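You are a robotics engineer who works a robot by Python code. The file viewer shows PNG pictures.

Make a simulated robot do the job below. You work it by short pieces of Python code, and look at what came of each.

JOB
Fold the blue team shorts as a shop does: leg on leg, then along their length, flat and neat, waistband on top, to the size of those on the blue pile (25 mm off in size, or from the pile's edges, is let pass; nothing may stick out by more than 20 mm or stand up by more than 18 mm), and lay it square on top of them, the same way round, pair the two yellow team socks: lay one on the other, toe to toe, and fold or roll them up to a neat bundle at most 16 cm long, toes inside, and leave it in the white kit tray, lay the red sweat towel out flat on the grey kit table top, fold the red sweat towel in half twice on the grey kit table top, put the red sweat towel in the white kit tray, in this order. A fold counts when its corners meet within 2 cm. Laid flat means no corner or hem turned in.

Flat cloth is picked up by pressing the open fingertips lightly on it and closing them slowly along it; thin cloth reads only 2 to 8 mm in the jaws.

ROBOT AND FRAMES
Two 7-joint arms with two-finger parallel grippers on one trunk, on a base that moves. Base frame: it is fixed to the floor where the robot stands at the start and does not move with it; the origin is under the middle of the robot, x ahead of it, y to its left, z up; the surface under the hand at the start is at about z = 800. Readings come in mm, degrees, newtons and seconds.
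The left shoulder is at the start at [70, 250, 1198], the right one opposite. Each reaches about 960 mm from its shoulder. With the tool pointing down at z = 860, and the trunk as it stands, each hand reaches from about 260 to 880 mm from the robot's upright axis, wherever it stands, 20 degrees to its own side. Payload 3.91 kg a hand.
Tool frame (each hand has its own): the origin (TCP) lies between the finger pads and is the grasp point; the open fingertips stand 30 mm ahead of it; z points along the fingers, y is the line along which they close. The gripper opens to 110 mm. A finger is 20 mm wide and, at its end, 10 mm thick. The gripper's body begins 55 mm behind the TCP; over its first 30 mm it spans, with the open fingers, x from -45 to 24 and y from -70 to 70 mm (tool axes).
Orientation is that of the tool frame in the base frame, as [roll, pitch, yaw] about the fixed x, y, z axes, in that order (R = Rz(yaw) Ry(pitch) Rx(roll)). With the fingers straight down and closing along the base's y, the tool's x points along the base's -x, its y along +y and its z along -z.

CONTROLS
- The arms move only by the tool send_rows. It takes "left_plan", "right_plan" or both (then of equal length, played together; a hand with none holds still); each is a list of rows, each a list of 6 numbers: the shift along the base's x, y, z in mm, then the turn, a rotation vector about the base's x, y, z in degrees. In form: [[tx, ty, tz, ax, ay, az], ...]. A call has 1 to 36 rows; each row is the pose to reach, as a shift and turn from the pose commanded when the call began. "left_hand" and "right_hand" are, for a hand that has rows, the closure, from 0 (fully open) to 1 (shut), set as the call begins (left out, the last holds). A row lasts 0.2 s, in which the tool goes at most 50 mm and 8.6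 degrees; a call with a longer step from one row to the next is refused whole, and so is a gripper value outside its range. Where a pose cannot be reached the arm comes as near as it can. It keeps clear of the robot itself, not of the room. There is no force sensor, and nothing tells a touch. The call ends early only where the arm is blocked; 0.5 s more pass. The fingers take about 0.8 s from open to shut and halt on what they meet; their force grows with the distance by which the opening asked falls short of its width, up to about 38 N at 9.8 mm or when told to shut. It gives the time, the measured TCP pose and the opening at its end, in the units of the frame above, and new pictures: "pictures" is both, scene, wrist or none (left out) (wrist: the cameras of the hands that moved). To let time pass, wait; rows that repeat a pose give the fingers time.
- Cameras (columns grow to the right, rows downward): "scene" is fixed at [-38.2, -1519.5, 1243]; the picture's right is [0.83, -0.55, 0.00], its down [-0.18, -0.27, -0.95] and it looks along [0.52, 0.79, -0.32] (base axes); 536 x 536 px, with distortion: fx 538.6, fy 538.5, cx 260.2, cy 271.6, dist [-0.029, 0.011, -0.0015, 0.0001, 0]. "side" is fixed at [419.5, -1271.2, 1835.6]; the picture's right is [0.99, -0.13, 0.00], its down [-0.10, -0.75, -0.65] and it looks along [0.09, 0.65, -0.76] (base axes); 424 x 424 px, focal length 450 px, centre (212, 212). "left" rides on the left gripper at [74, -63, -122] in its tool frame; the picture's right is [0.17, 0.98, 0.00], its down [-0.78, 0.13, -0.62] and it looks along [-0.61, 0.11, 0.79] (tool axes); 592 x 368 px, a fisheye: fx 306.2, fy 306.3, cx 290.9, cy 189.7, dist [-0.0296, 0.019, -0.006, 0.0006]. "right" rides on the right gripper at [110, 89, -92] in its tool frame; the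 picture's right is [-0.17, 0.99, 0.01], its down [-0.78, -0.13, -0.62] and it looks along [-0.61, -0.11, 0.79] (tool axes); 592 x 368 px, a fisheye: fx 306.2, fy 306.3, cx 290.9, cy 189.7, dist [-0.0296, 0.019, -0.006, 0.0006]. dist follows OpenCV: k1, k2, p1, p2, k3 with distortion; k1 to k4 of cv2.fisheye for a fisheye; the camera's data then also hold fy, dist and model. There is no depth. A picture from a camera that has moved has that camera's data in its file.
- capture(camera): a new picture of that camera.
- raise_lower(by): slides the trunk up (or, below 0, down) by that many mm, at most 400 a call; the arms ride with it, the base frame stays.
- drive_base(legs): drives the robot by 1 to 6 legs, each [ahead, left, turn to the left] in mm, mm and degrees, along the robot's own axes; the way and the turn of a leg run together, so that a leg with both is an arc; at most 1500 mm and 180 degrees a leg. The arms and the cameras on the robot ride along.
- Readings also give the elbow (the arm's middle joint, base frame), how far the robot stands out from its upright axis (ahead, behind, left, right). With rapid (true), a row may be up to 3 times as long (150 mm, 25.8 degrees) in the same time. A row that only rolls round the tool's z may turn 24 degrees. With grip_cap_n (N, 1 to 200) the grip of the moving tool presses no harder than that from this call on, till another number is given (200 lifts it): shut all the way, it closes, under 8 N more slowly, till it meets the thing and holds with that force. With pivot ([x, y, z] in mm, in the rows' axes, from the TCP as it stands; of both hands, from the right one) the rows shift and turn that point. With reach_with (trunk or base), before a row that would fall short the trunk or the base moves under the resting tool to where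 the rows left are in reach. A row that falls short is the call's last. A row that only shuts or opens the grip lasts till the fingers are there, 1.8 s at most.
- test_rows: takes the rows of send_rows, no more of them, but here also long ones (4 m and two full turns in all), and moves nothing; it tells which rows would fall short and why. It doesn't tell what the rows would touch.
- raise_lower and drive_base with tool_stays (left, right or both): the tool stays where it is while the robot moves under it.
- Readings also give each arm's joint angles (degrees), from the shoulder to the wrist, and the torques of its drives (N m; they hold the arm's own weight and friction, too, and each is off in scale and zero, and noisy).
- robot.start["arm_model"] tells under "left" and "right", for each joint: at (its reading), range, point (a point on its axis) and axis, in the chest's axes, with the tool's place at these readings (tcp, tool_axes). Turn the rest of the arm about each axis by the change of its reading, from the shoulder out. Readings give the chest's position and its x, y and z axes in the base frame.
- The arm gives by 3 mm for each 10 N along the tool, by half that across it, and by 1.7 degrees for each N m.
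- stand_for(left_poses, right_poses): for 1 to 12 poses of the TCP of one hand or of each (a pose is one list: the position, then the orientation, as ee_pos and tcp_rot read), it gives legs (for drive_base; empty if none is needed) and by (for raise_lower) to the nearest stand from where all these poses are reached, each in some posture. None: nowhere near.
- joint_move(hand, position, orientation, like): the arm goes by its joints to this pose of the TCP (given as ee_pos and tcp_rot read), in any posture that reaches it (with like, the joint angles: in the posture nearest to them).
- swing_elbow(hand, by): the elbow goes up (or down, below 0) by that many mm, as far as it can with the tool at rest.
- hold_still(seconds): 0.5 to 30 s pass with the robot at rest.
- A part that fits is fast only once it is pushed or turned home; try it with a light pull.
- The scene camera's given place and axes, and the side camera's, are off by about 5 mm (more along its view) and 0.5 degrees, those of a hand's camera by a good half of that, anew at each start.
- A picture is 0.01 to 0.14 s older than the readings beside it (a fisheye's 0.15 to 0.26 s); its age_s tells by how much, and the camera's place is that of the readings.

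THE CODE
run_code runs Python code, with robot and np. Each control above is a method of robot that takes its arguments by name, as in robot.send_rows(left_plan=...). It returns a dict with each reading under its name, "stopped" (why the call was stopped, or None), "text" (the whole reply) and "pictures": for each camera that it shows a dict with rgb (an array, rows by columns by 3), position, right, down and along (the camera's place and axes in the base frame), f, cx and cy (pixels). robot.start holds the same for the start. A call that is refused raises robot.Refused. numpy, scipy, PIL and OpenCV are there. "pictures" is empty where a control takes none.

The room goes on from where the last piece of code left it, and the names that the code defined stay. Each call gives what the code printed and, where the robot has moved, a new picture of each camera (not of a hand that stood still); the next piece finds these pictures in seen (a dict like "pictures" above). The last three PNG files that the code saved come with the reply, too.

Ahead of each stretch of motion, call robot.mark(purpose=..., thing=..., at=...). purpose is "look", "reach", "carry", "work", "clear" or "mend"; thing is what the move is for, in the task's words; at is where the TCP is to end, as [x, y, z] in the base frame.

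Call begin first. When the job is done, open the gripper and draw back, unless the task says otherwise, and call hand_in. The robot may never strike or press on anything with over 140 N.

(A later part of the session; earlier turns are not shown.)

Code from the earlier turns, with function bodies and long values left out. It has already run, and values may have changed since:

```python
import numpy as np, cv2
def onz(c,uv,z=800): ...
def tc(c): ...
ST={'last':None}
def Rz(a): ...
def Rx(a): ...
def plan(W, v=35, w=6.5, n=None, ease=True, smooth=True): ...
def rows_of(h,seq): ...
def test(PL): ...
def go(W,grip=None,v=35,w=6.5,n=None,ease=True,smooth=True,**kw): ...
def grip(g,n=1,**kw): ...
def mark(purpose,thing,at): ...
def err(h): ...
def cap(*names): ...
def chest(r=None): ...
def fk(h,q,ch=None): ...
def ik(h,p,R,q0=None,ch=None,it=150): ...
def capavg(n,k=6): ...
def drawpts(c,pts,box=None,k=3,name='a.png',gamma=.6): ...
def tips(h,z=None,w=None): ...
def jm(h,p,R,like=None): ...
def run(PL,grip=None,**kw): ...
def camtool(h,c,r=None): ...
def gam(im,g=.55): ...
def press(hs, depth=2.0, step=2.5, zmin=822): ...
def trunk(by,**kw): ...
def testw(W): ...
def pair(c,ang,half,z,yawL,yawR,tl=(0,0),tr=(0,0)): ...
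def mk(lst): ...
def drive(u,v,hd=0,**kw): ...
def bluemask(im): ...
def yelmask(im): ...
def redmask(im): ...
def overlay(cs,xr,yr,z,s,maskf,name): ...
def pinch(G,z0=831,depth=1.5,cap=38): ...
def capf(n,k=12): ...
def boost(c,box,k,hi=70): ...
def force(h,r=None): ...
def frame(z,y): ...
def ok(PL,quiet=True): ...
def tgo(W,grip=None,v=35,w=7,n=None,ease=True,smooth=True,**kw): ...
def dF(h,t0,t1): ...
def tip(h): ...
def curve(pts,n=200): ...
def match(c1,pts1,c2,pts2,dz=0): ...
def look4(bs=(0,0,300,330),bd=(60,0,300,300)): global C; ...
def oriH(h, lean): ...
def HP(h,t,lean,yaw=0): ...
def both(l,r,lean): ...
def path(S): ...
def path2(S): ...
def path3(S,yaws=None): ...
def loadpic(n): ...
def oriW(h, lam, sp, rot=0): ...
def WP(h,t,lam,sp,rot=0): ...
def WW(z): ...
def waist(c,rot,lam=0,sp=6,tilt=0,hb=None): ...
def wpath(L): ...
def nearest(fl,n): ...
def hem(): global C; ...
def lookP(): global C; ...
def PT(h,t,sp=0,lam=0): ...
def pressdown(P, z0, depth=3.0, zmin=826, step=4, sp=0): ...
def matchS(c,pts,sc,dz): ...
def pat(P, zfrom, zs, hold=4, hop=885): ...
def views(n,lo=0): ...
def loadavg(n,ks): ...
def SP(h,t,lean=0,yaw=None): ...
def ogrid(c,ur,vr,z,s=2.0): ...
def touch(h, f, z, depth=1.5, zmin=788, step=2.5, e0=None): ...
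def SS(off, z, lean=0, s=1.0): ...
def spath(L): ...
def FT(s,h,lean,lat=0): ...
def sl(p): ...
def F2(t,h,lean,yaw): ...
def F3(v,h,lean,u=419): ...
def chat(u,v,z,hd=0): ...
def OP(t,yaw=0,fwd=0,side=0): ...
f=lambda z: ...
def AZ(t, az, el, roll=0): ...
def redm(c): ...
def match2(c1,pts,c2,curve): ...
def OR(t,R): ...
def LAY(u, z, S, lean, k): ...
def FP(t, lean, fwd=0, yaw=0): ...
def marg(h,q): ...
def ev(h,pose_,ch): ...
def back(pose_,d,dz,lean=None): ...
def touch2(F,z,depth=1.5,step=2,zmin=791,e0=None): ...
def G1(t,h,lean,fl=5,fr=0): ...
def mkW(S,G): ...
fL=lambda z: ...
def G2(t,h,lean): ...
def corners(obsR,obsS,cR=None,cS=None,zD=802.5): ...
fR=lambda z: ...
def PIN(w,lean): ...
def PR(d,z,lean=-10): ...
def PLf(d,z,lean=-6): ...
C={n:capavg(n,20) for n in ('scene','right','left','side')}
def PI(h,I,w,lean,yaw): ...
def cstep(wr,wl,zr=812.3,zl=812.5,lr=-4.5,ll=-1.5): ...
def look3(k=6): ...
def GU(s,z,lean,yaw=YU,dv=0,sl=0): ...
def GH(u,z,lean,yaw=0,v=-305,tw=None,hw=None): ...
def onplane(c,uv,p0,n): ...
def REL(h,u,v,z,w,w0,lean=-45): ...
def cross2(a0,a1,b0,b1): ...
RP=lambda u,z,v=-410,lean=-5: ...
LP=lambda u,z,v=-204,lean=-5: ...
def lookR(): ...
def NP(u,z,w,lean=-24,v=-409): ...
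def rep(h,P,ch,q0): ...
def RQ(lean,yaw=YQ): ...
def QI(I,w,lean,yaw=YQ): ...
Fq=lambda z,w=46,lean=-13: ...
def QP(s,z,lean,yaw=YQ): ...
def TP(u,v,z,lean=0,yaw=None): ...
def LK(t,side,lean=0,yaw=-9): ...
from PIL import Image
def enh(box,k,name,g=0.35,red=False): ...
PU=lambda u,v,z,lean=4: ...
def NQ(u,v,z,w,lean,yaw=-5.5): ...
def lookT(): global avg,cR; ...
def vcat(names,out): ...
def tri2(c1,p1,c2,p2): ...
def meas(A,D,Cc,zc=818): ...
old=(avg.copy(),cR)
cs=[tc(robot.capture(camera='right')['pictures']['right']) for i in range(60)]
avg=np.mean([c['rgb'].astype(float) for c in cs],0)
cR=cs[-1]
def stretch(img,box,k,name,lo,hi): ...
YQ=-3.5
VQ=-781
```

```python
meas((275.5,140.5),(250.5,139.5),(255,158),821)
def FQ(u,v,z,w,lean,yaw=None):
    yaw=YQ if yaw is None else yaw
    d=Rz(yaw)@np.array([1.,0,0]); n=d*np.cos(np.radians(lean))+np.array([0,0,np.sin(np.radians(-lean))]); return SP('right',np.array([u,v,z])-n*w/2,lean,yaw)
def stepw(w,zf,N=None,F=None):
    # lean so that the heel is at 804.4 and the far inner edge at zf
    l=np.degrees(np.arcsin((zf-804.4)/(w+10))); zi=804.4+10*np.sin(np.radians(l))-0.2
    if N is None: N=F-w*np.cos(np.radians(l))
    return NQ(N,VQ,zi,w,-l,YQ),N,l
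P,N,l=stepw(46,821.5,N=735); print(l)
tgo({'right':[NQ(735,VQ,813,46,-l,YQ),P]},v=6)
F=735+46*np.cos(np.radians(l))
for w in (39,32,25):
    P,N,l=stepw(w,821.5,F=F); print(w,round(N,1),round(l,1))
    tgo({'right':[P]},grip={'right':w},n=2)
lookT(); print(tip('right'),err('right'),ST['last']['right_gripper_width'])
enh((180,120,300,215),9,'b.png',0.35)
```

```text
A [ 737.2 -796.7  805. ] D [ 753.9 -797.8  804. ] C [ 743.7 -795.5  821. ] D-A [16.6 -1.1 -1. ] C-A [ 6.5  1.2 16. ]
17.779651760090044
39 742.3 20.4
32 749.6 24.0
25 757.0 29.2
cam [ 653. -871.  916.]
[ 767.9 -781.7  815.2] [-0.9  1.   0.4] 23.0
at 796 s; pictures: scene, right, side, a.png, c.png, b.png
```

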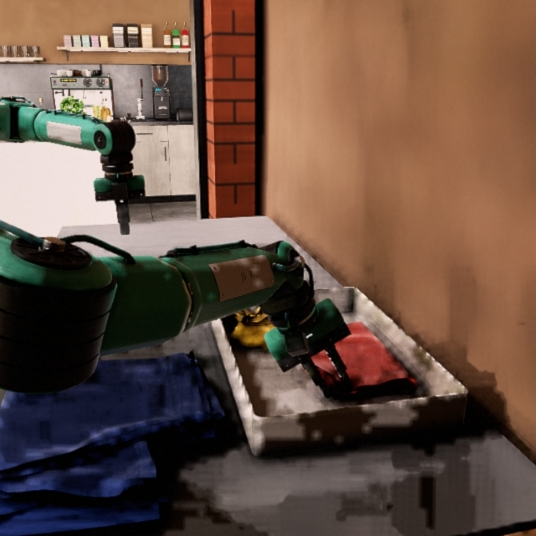

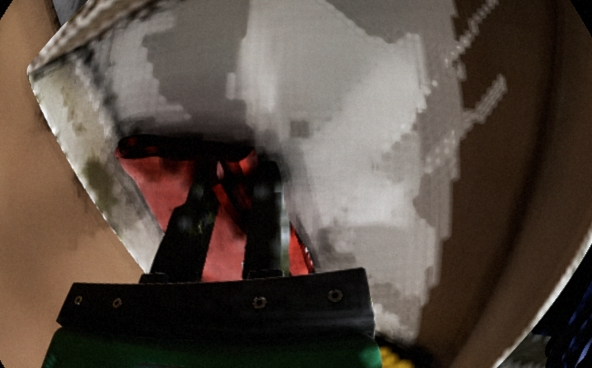

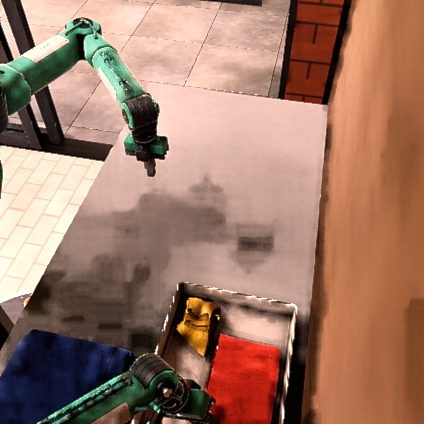

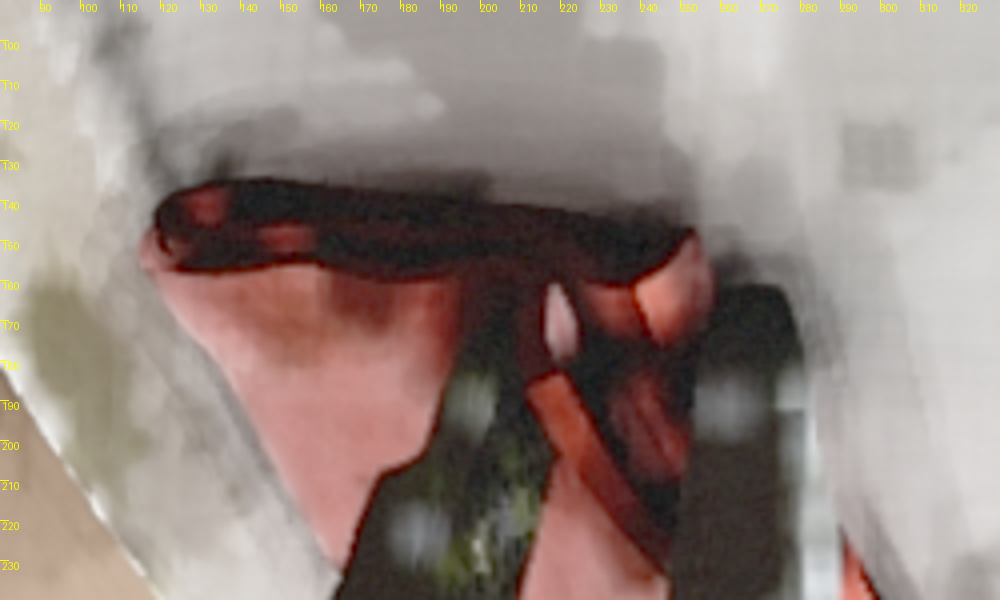

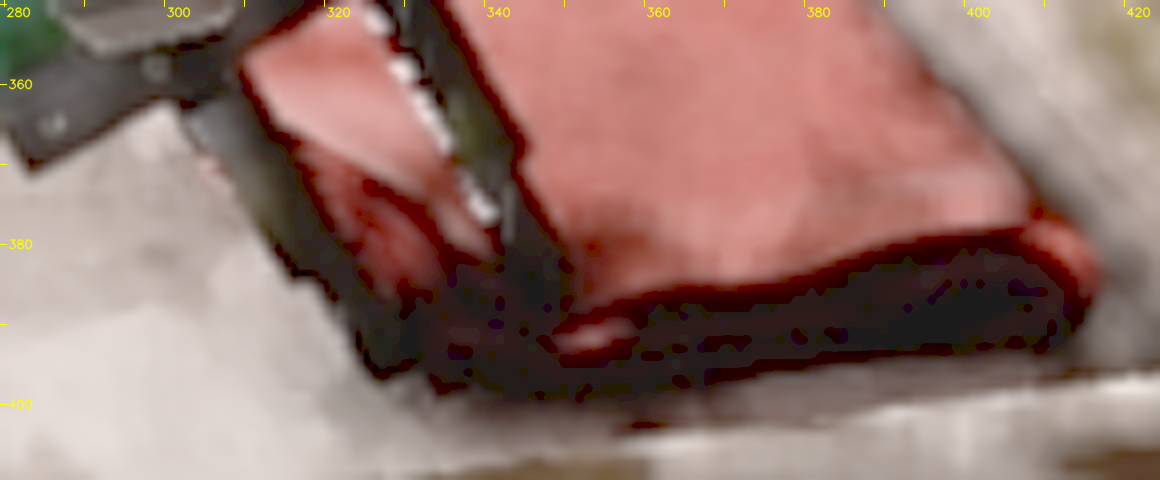

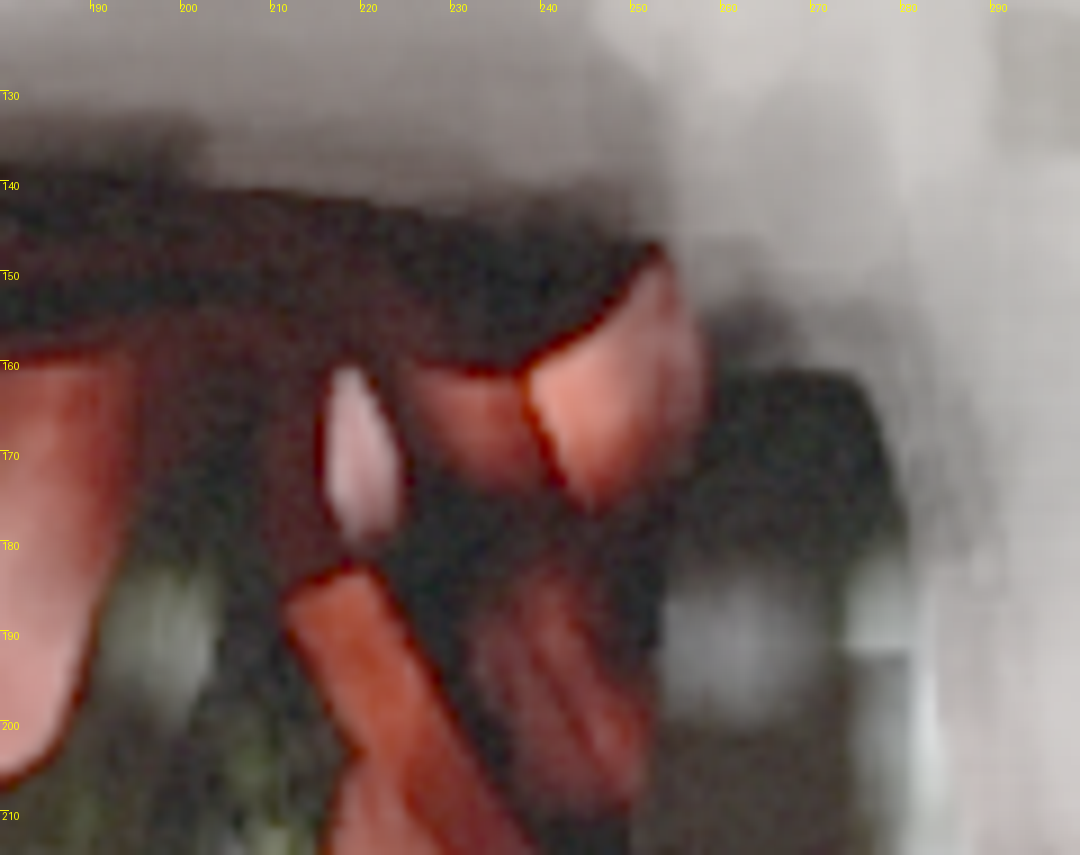

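```python
def deep(n=60):
    global avg,cR
    cs=[tc(robot.capture(camera='right')['pictures']['right']) for i in range(n)]
    avg=np.mean([c['rgb'].astype(float) for c in cs],0); cR=cs[-1]; C['scene']=capavg('scene',n)
deep(80)
def redmap(img,box,k,name,hi=25):
    x0,y0,x1,y1=box; a=img[y0:y1,x0:x1].astype(float); r=a[...,0]-0.5*(a[...,1]+a[...,2]); g=np.clip(np.log1p(np.clip(r+1,0,None))/np.log1p(hi*4),0,1)
    w=np.clip((a[...,1]-14)/30,0,1)*(r<a[...,1]*0.5)
    out=np.dstack([g*255*(1-w),g*255*(1-w)+w*90,g*255*(1-w)+w*200])
    stretch(np.pad(out,((y0,0),(x0,0),(0,0))),box,k,name,0,255)
redmap(avg,(180,130,290,215),11,'a.png')
redmap(C['scene']['rgb'],(310,362,375,408),17,'c.png')
for p,z in (((253,147),805),((238,161),821),((217,185),835),((244,146.5),804)): print(p,onz(cR,p,z).round(1))
```

```text
(253, 147) [[ 759.2 -797.8  805. ]]
(238, 161) [[ 757.3 -799.2  821. ]]
(217, 185) [[ 763.5 -793.2  835. ]]
(244, 146.5) [[ 766.8 -797.1  804. ]]
at 796 s; pictures: a.png, c.png
```

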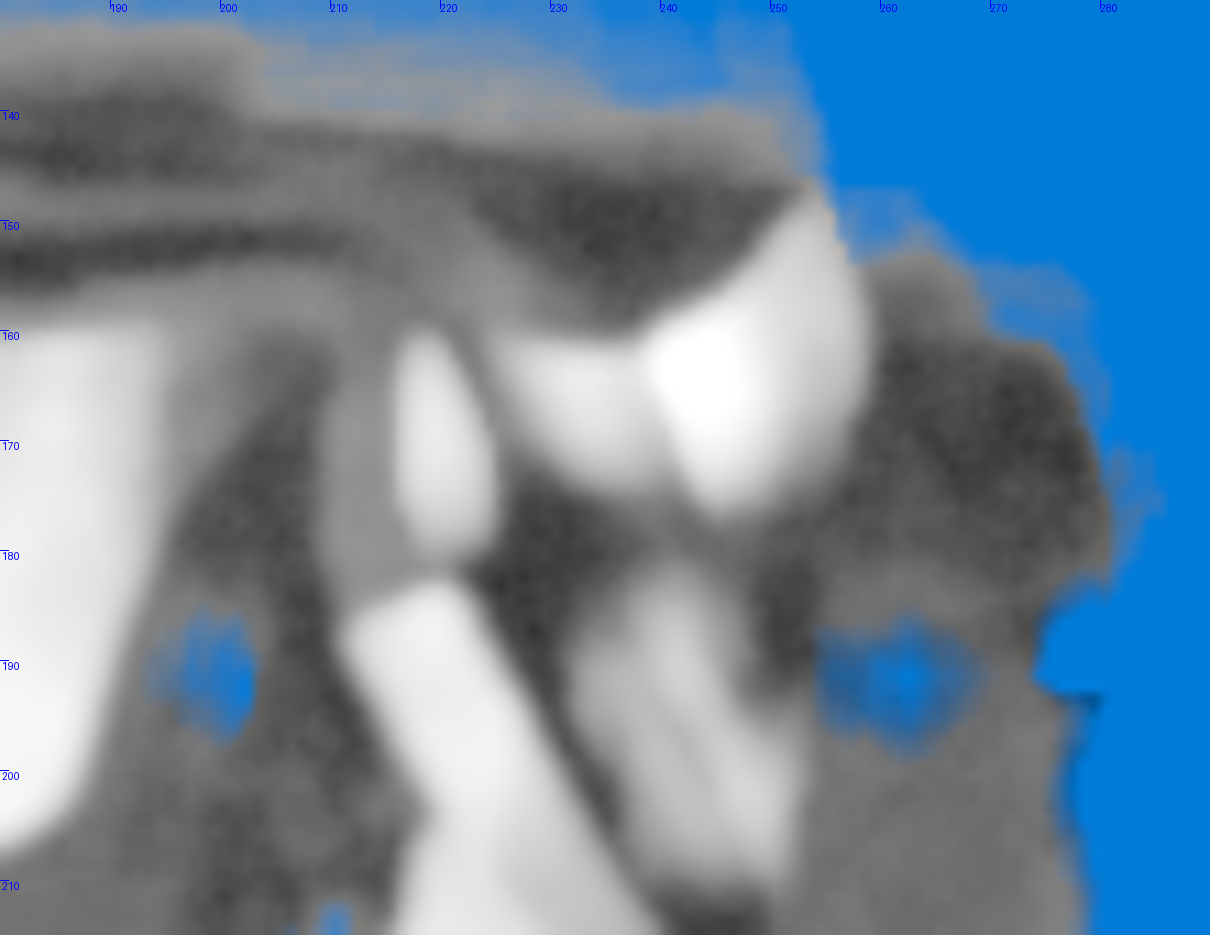

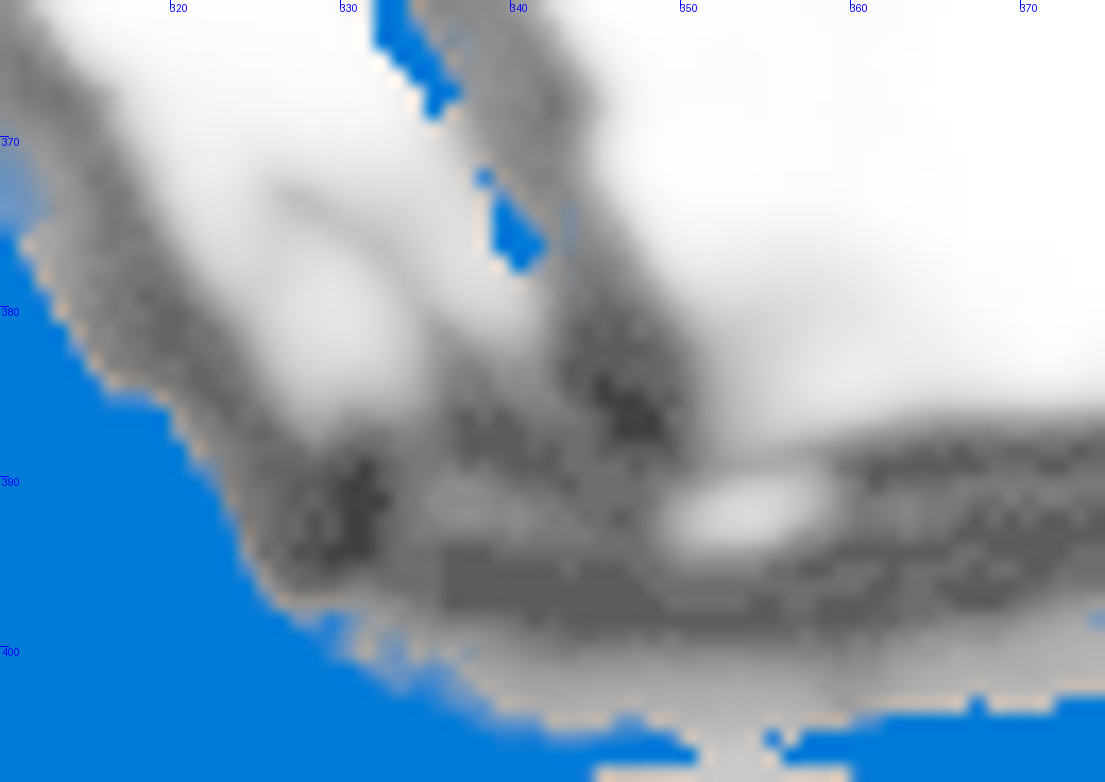

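```python
tgo({'right':[FQ(F,VQ,819.5,18,-31)]},grip={'right':18},n=2)
print(ST['last']['right_gripper_width'],err('right'))
tgo({'right':[FQ(F+1,VQ,831,18,-28)]},v=4)
lookT(); print(tip('right'),err('right'),ST['last']['right_gripper_width'])
enh((170,110,300,205),9,'b.png',0.3)
```

```text
19.1 [-1.1  0.5  0.2]
cam [ 659. -871.  929.]
[ 771.9 -780.5  826.8] [-0.2  0.5  0. ] 18.7
at 799 s; pictures: scene, right, side, a.png, c.png, b.png
```

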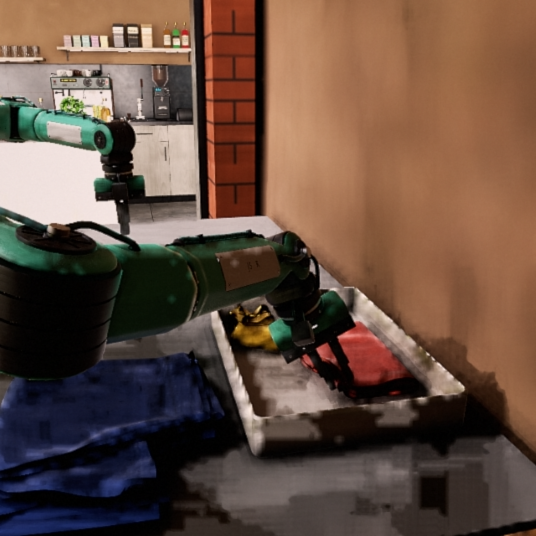

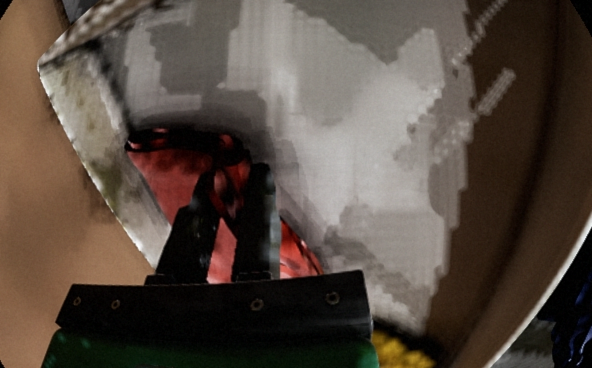

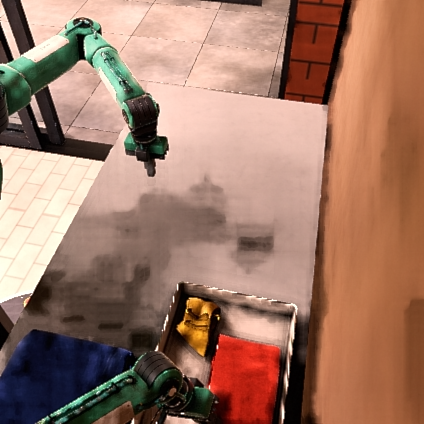

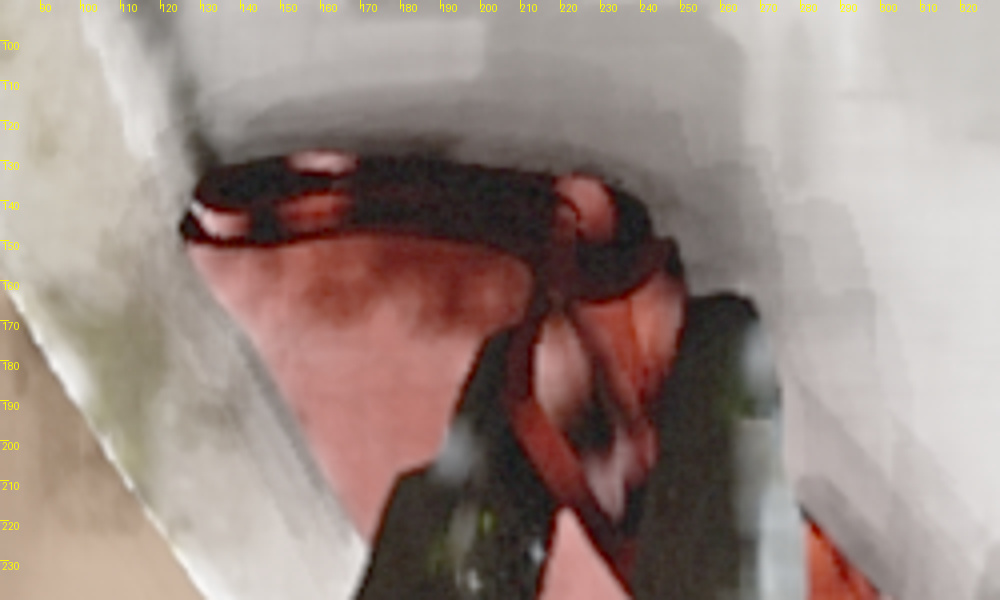

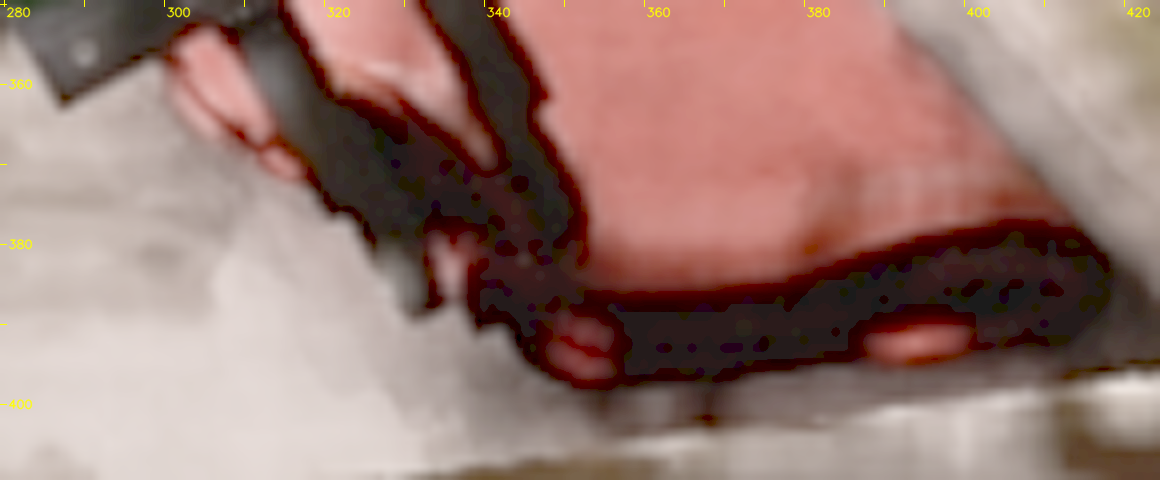

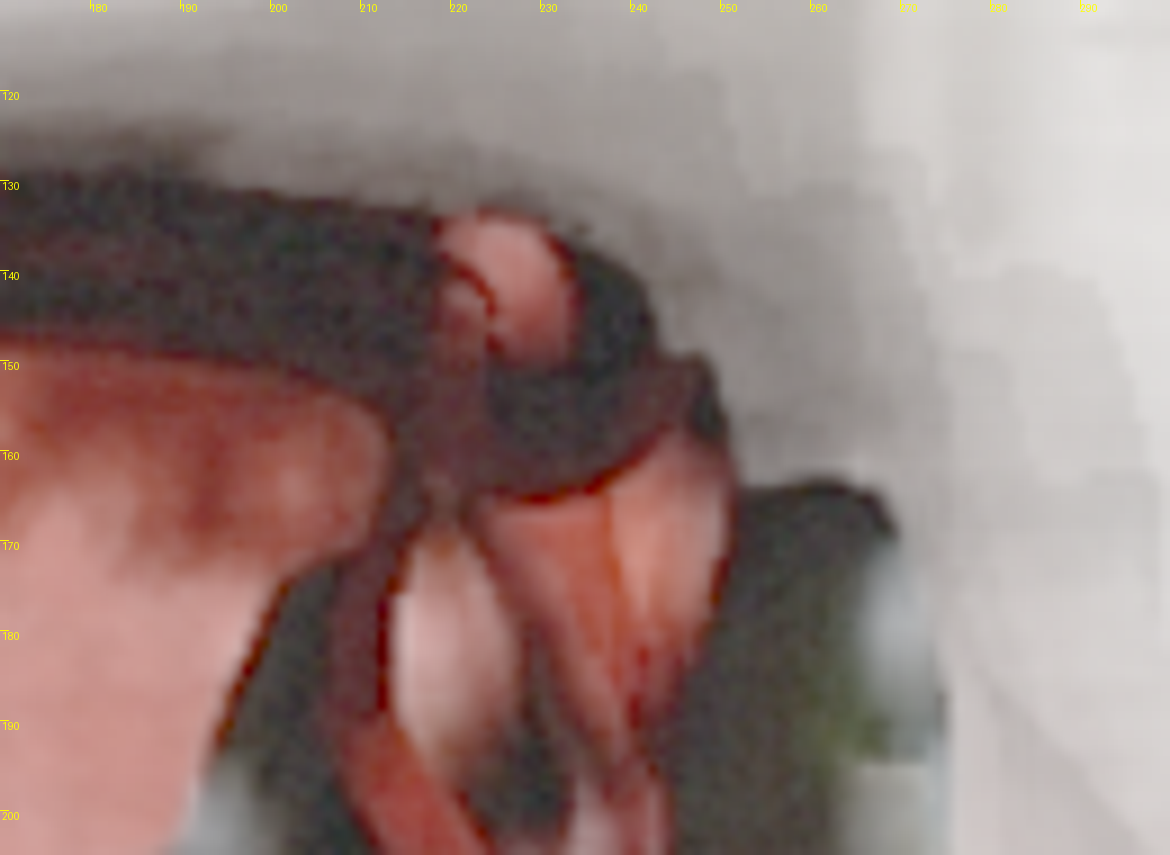

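```python
tgo({'right':[FQ(F+3,VQ,835,22,-28)]},grip={'right':22},n=2)
lookT(); print(tip('right'),err('right'),ST['last']['right_gripper_width'])
enh((170,110,300,205),9,'b.png',0.3)
```

```text
cam [ 659. -871.  932.]
[ 772.1 -780.4  829.8] [-0.4  1.3 -0.1] 21.8
at 799 s; pictures: scene, right, side, a.png, c.png, b.png
```

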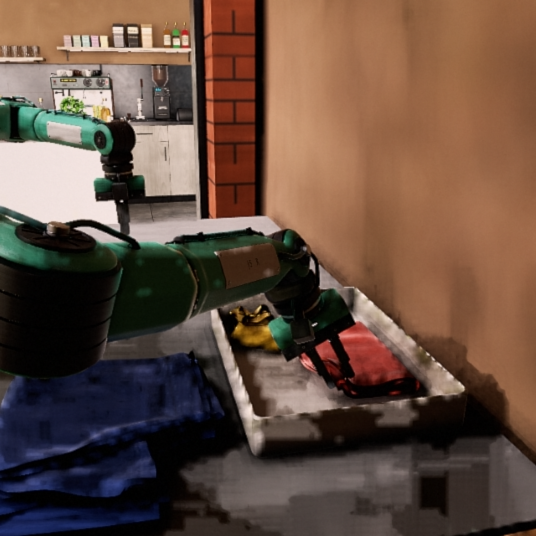

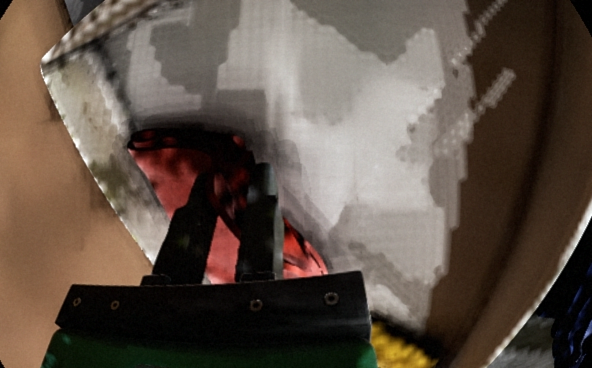

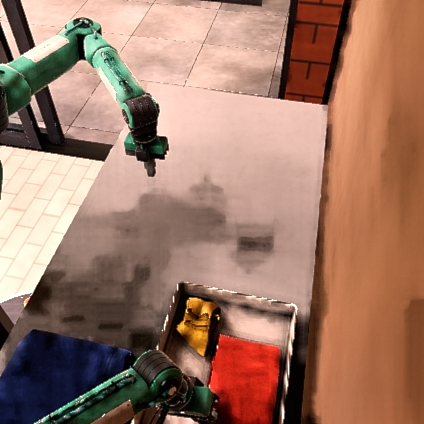

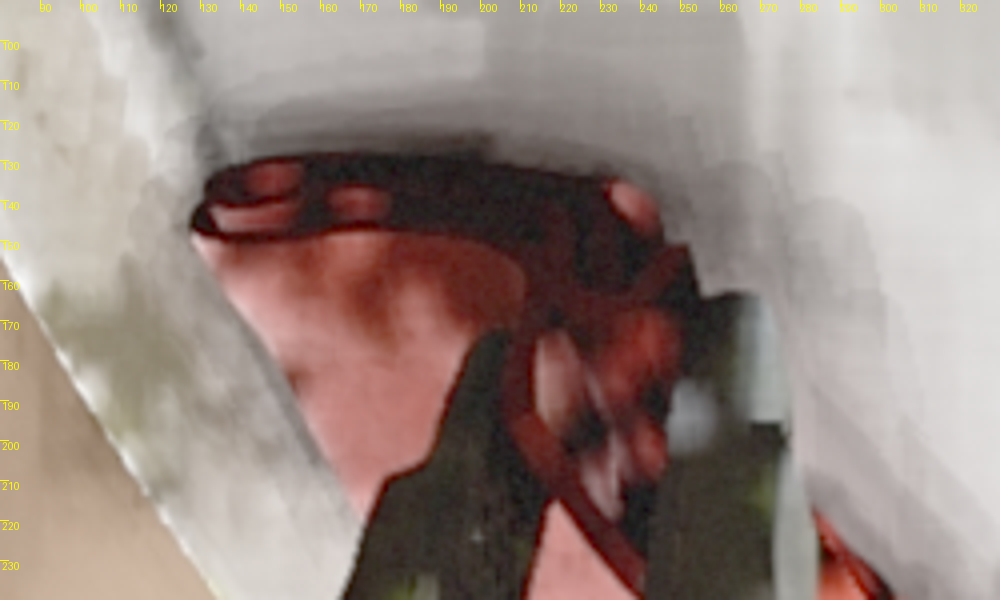

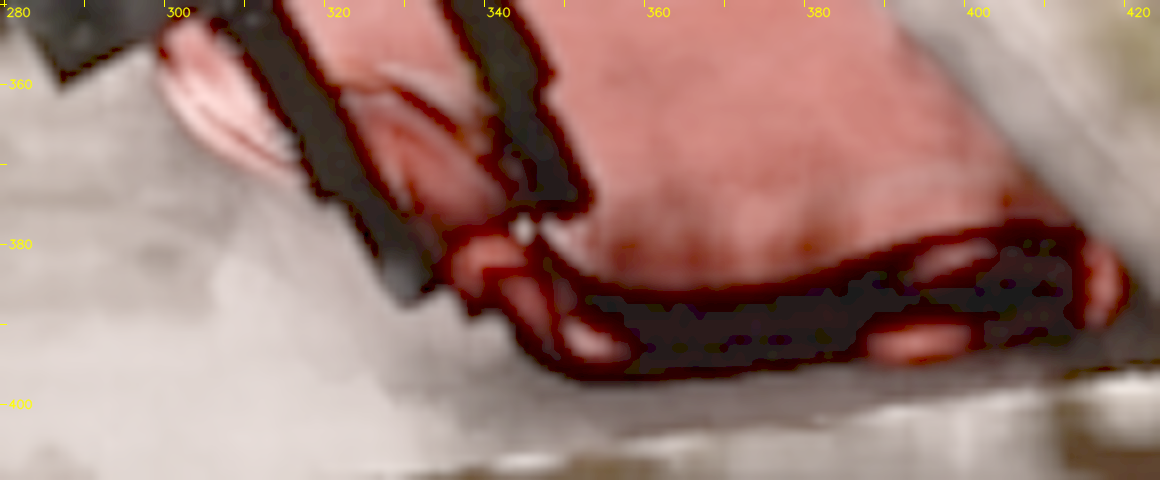

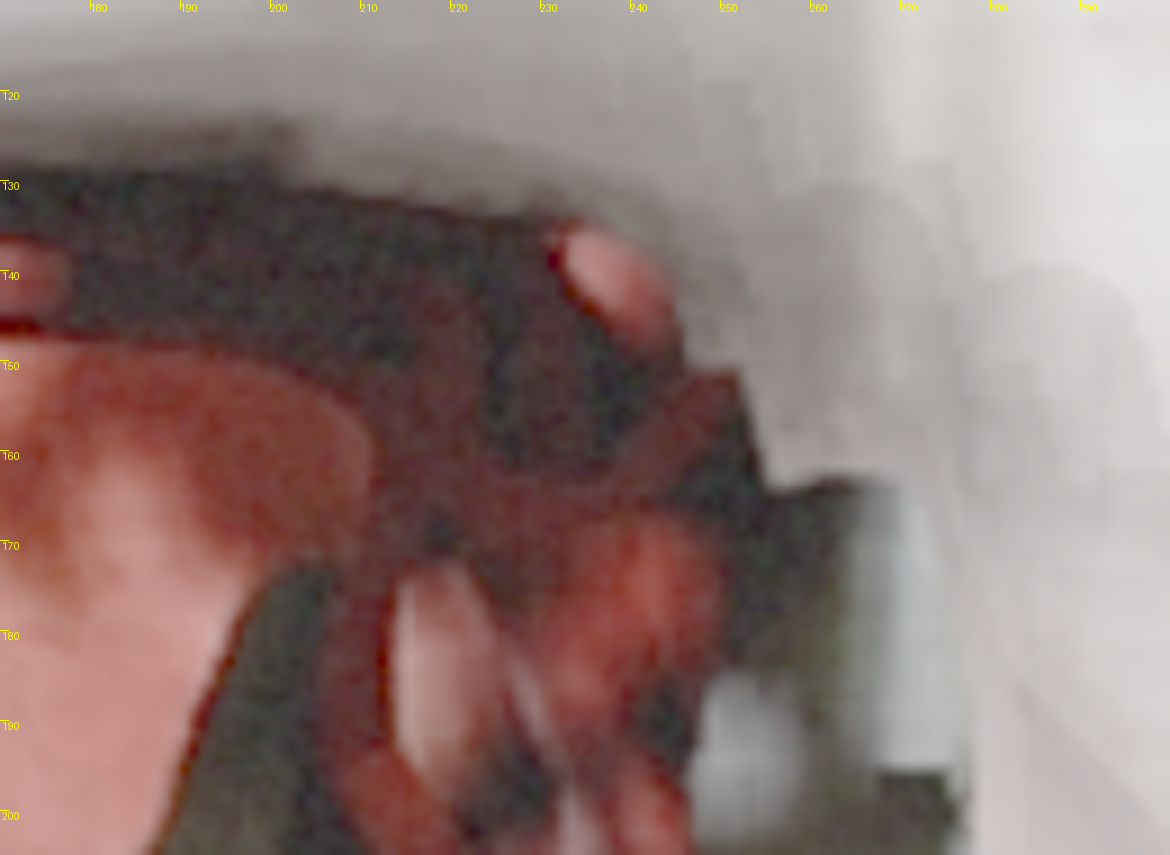

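```python
tgo({'right':[FQ(F+5,VQ,837,27,-28)]},grip={'right':27},n=2)
lookT(); print(tip('right'),err('right'),ST['last']['right_gripper_width'])
enh((170,110,300,205),9,'b.png',0.3)
```

```text
cam [ 659. -871.  932.]
[ 771.9 -780.3  830.7] [-0.1  0.6 -0.7] 26.9
at 800 s; pictures: scene, right, side, a.png, c.png, b.png
```

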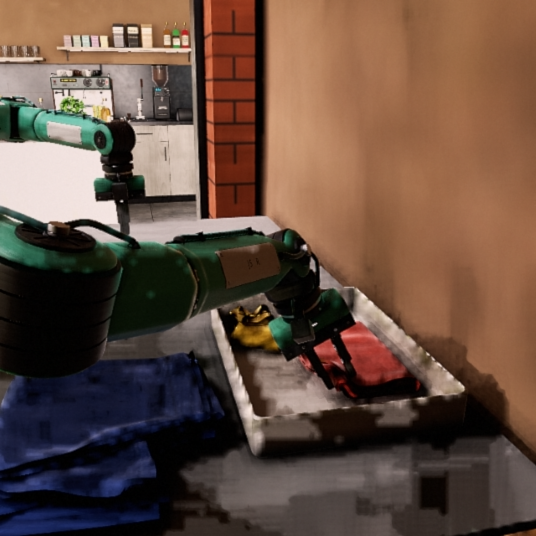

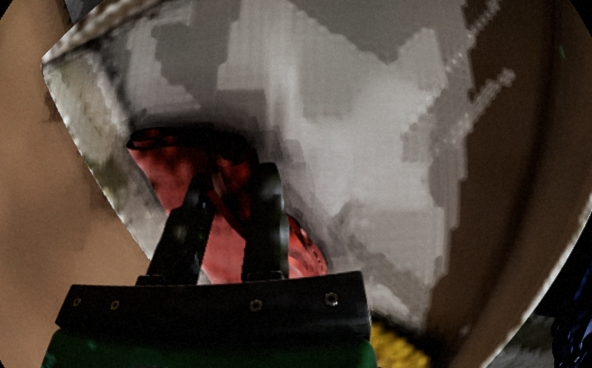

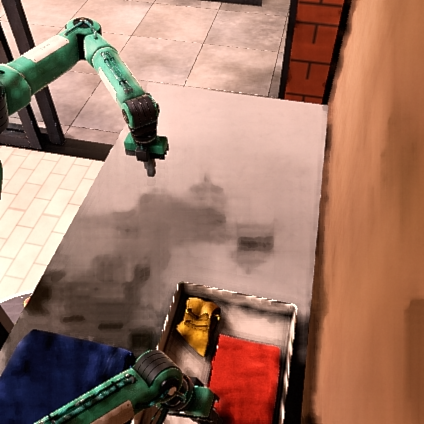

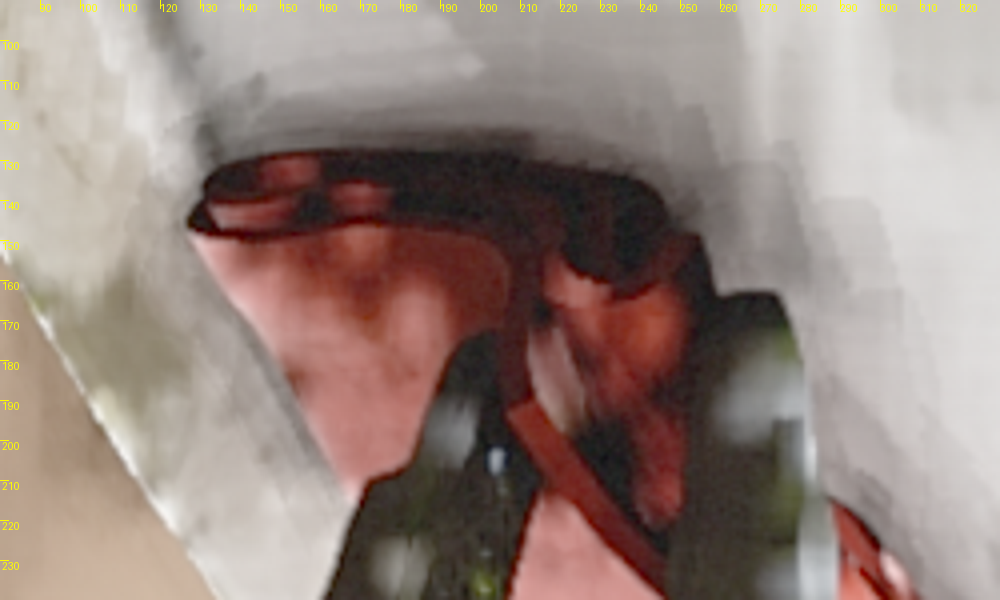

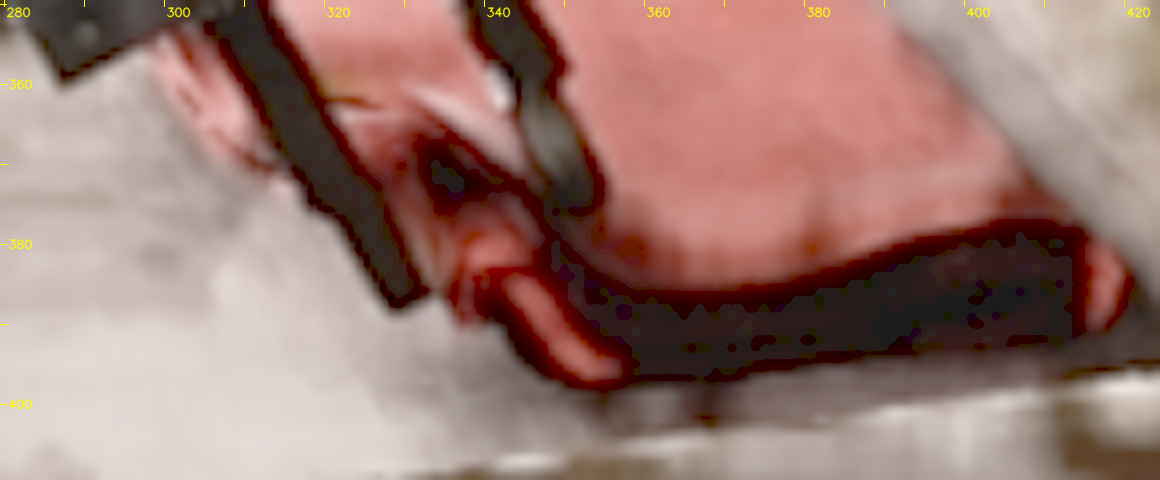

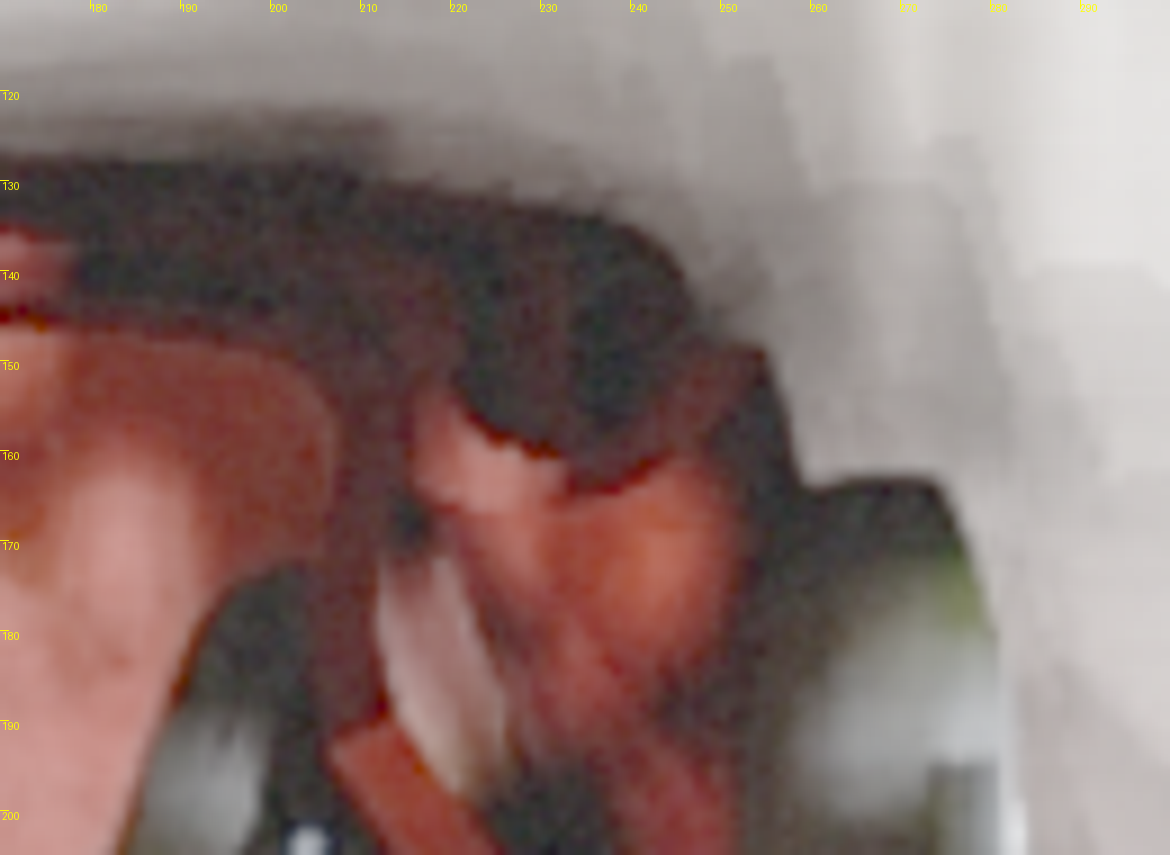

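```python
tgo({'right':[NQ(757,VQ,825.5,34,-28,YQ)]},grip={'right':34},n=2)
tgo({'right':[NQ(753,VQ,828,41,-28,YQ)]},grip={'right':41},n=2)
lookT(); print(tip('right'),err('right'),ST['last']['right_gripper_width'])
enh((170,110,300,205),9,'b.png',0.3)
```

```text
cam [ 658. -872.  939.]
[ 771.1 -782.1  837.6] [-0.3  1.2 -0. ] 41.0
at 802 s; pictures: scene, right, side, a.png, c.png, b.png
```

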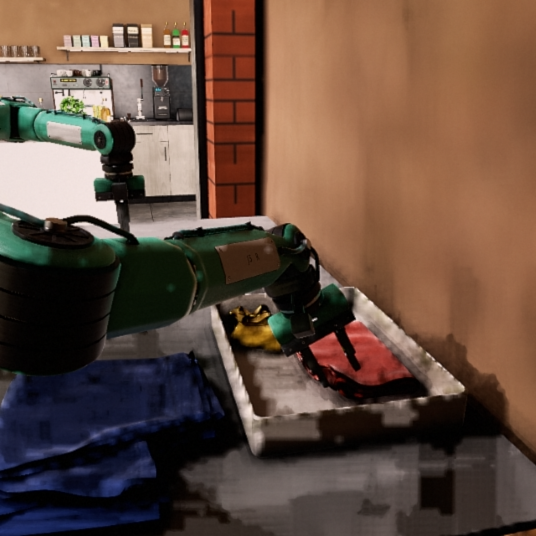

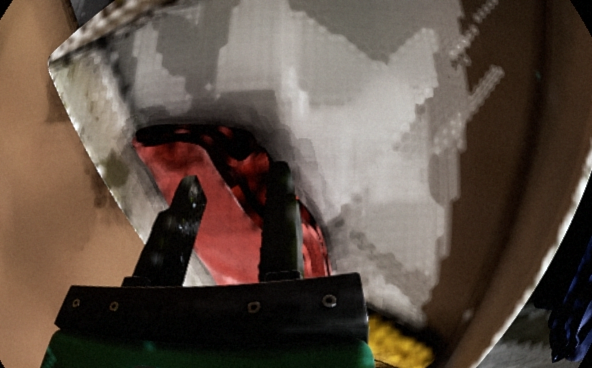

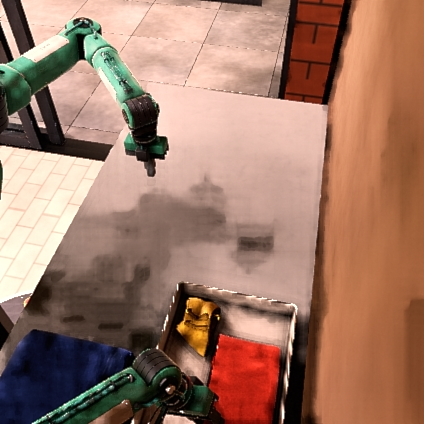

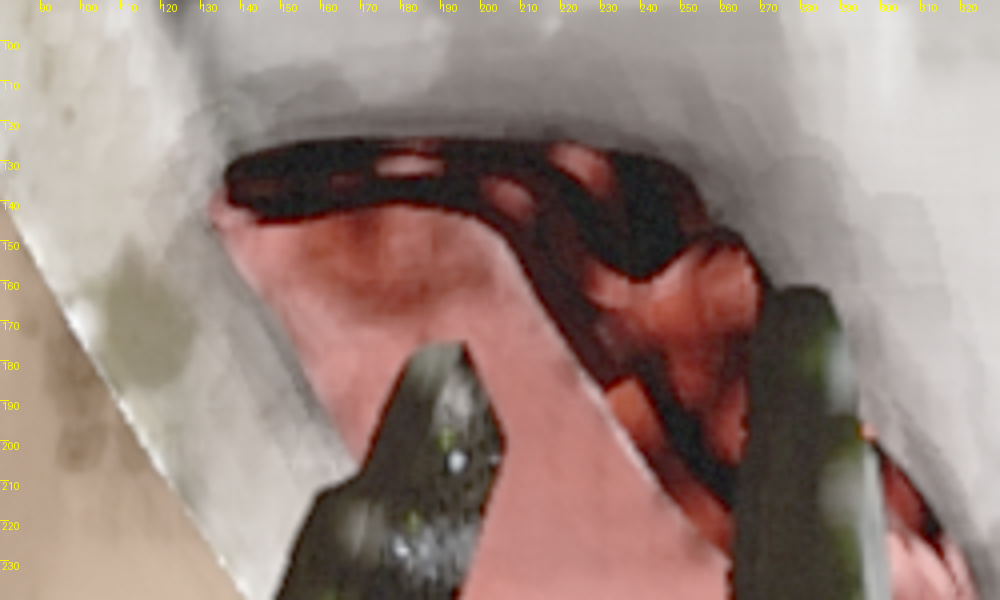

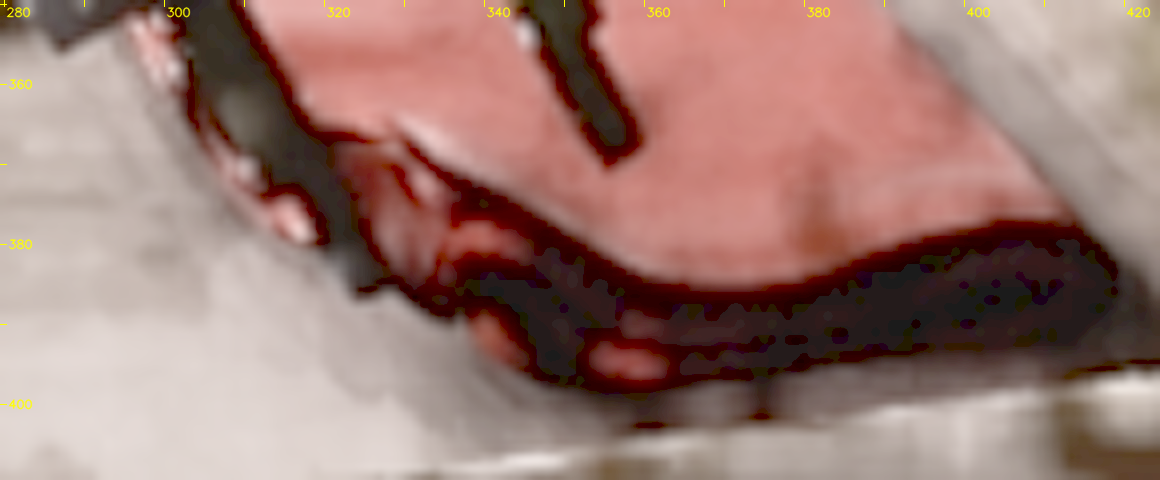

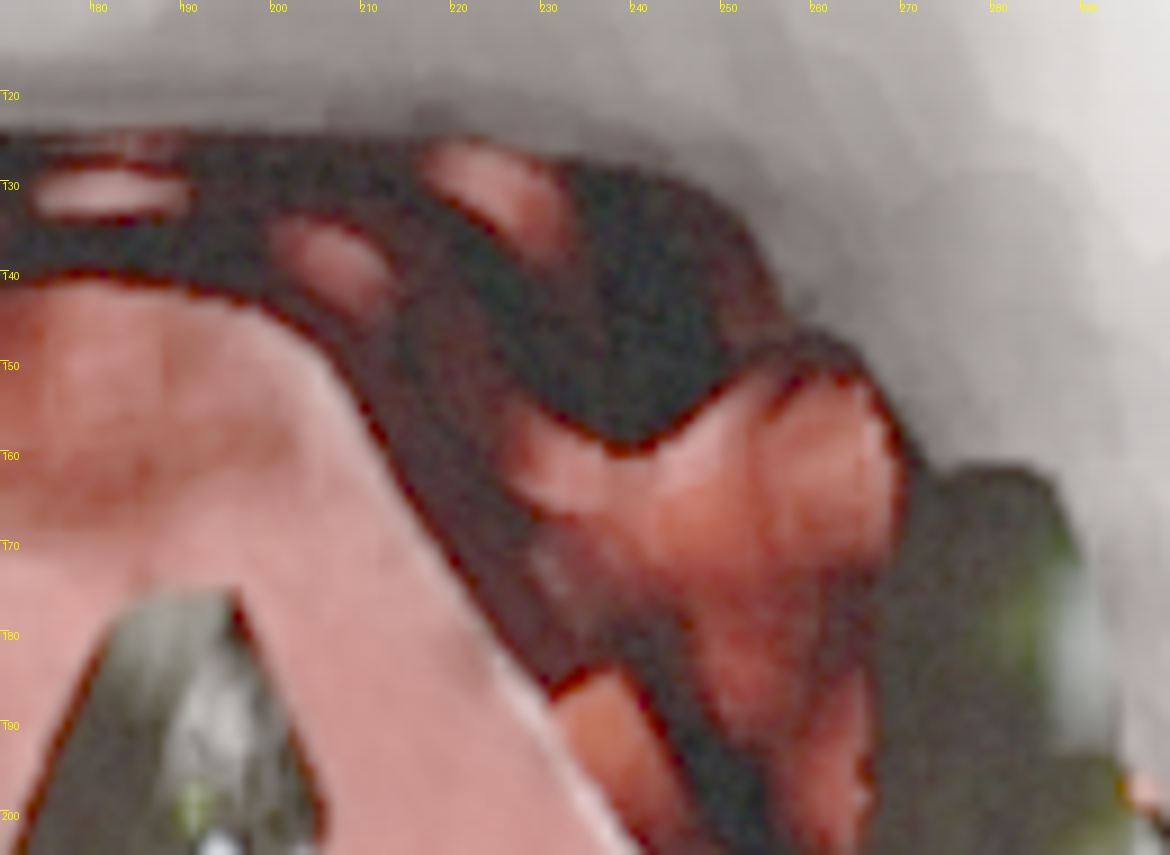

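```python
mark('clear','red sweat towel',[740,-782,838])
tgo({'right':[NQ(750,VQ,815,41,-28,YQ),NQ(741,VQ,812,41,-28,YQ),NQ(730,VQ,815,41,-27,YQ),NQ(724,VQ,828,41,-24,YQ)]},v=6)
lookT(); print(tip('right'),err('right'),ST['last']['right_gripper_width'])
enh((170,110,300,185),9,'b.png',0.3)
```

```text
cam [ 637. -874.  944.]
[ 742.7 -782.1  836.3] [-0.1  0.4 -0.1] 41.0
at 804 s; pictures: scene, right, side, a.png, c.png, b.png
```

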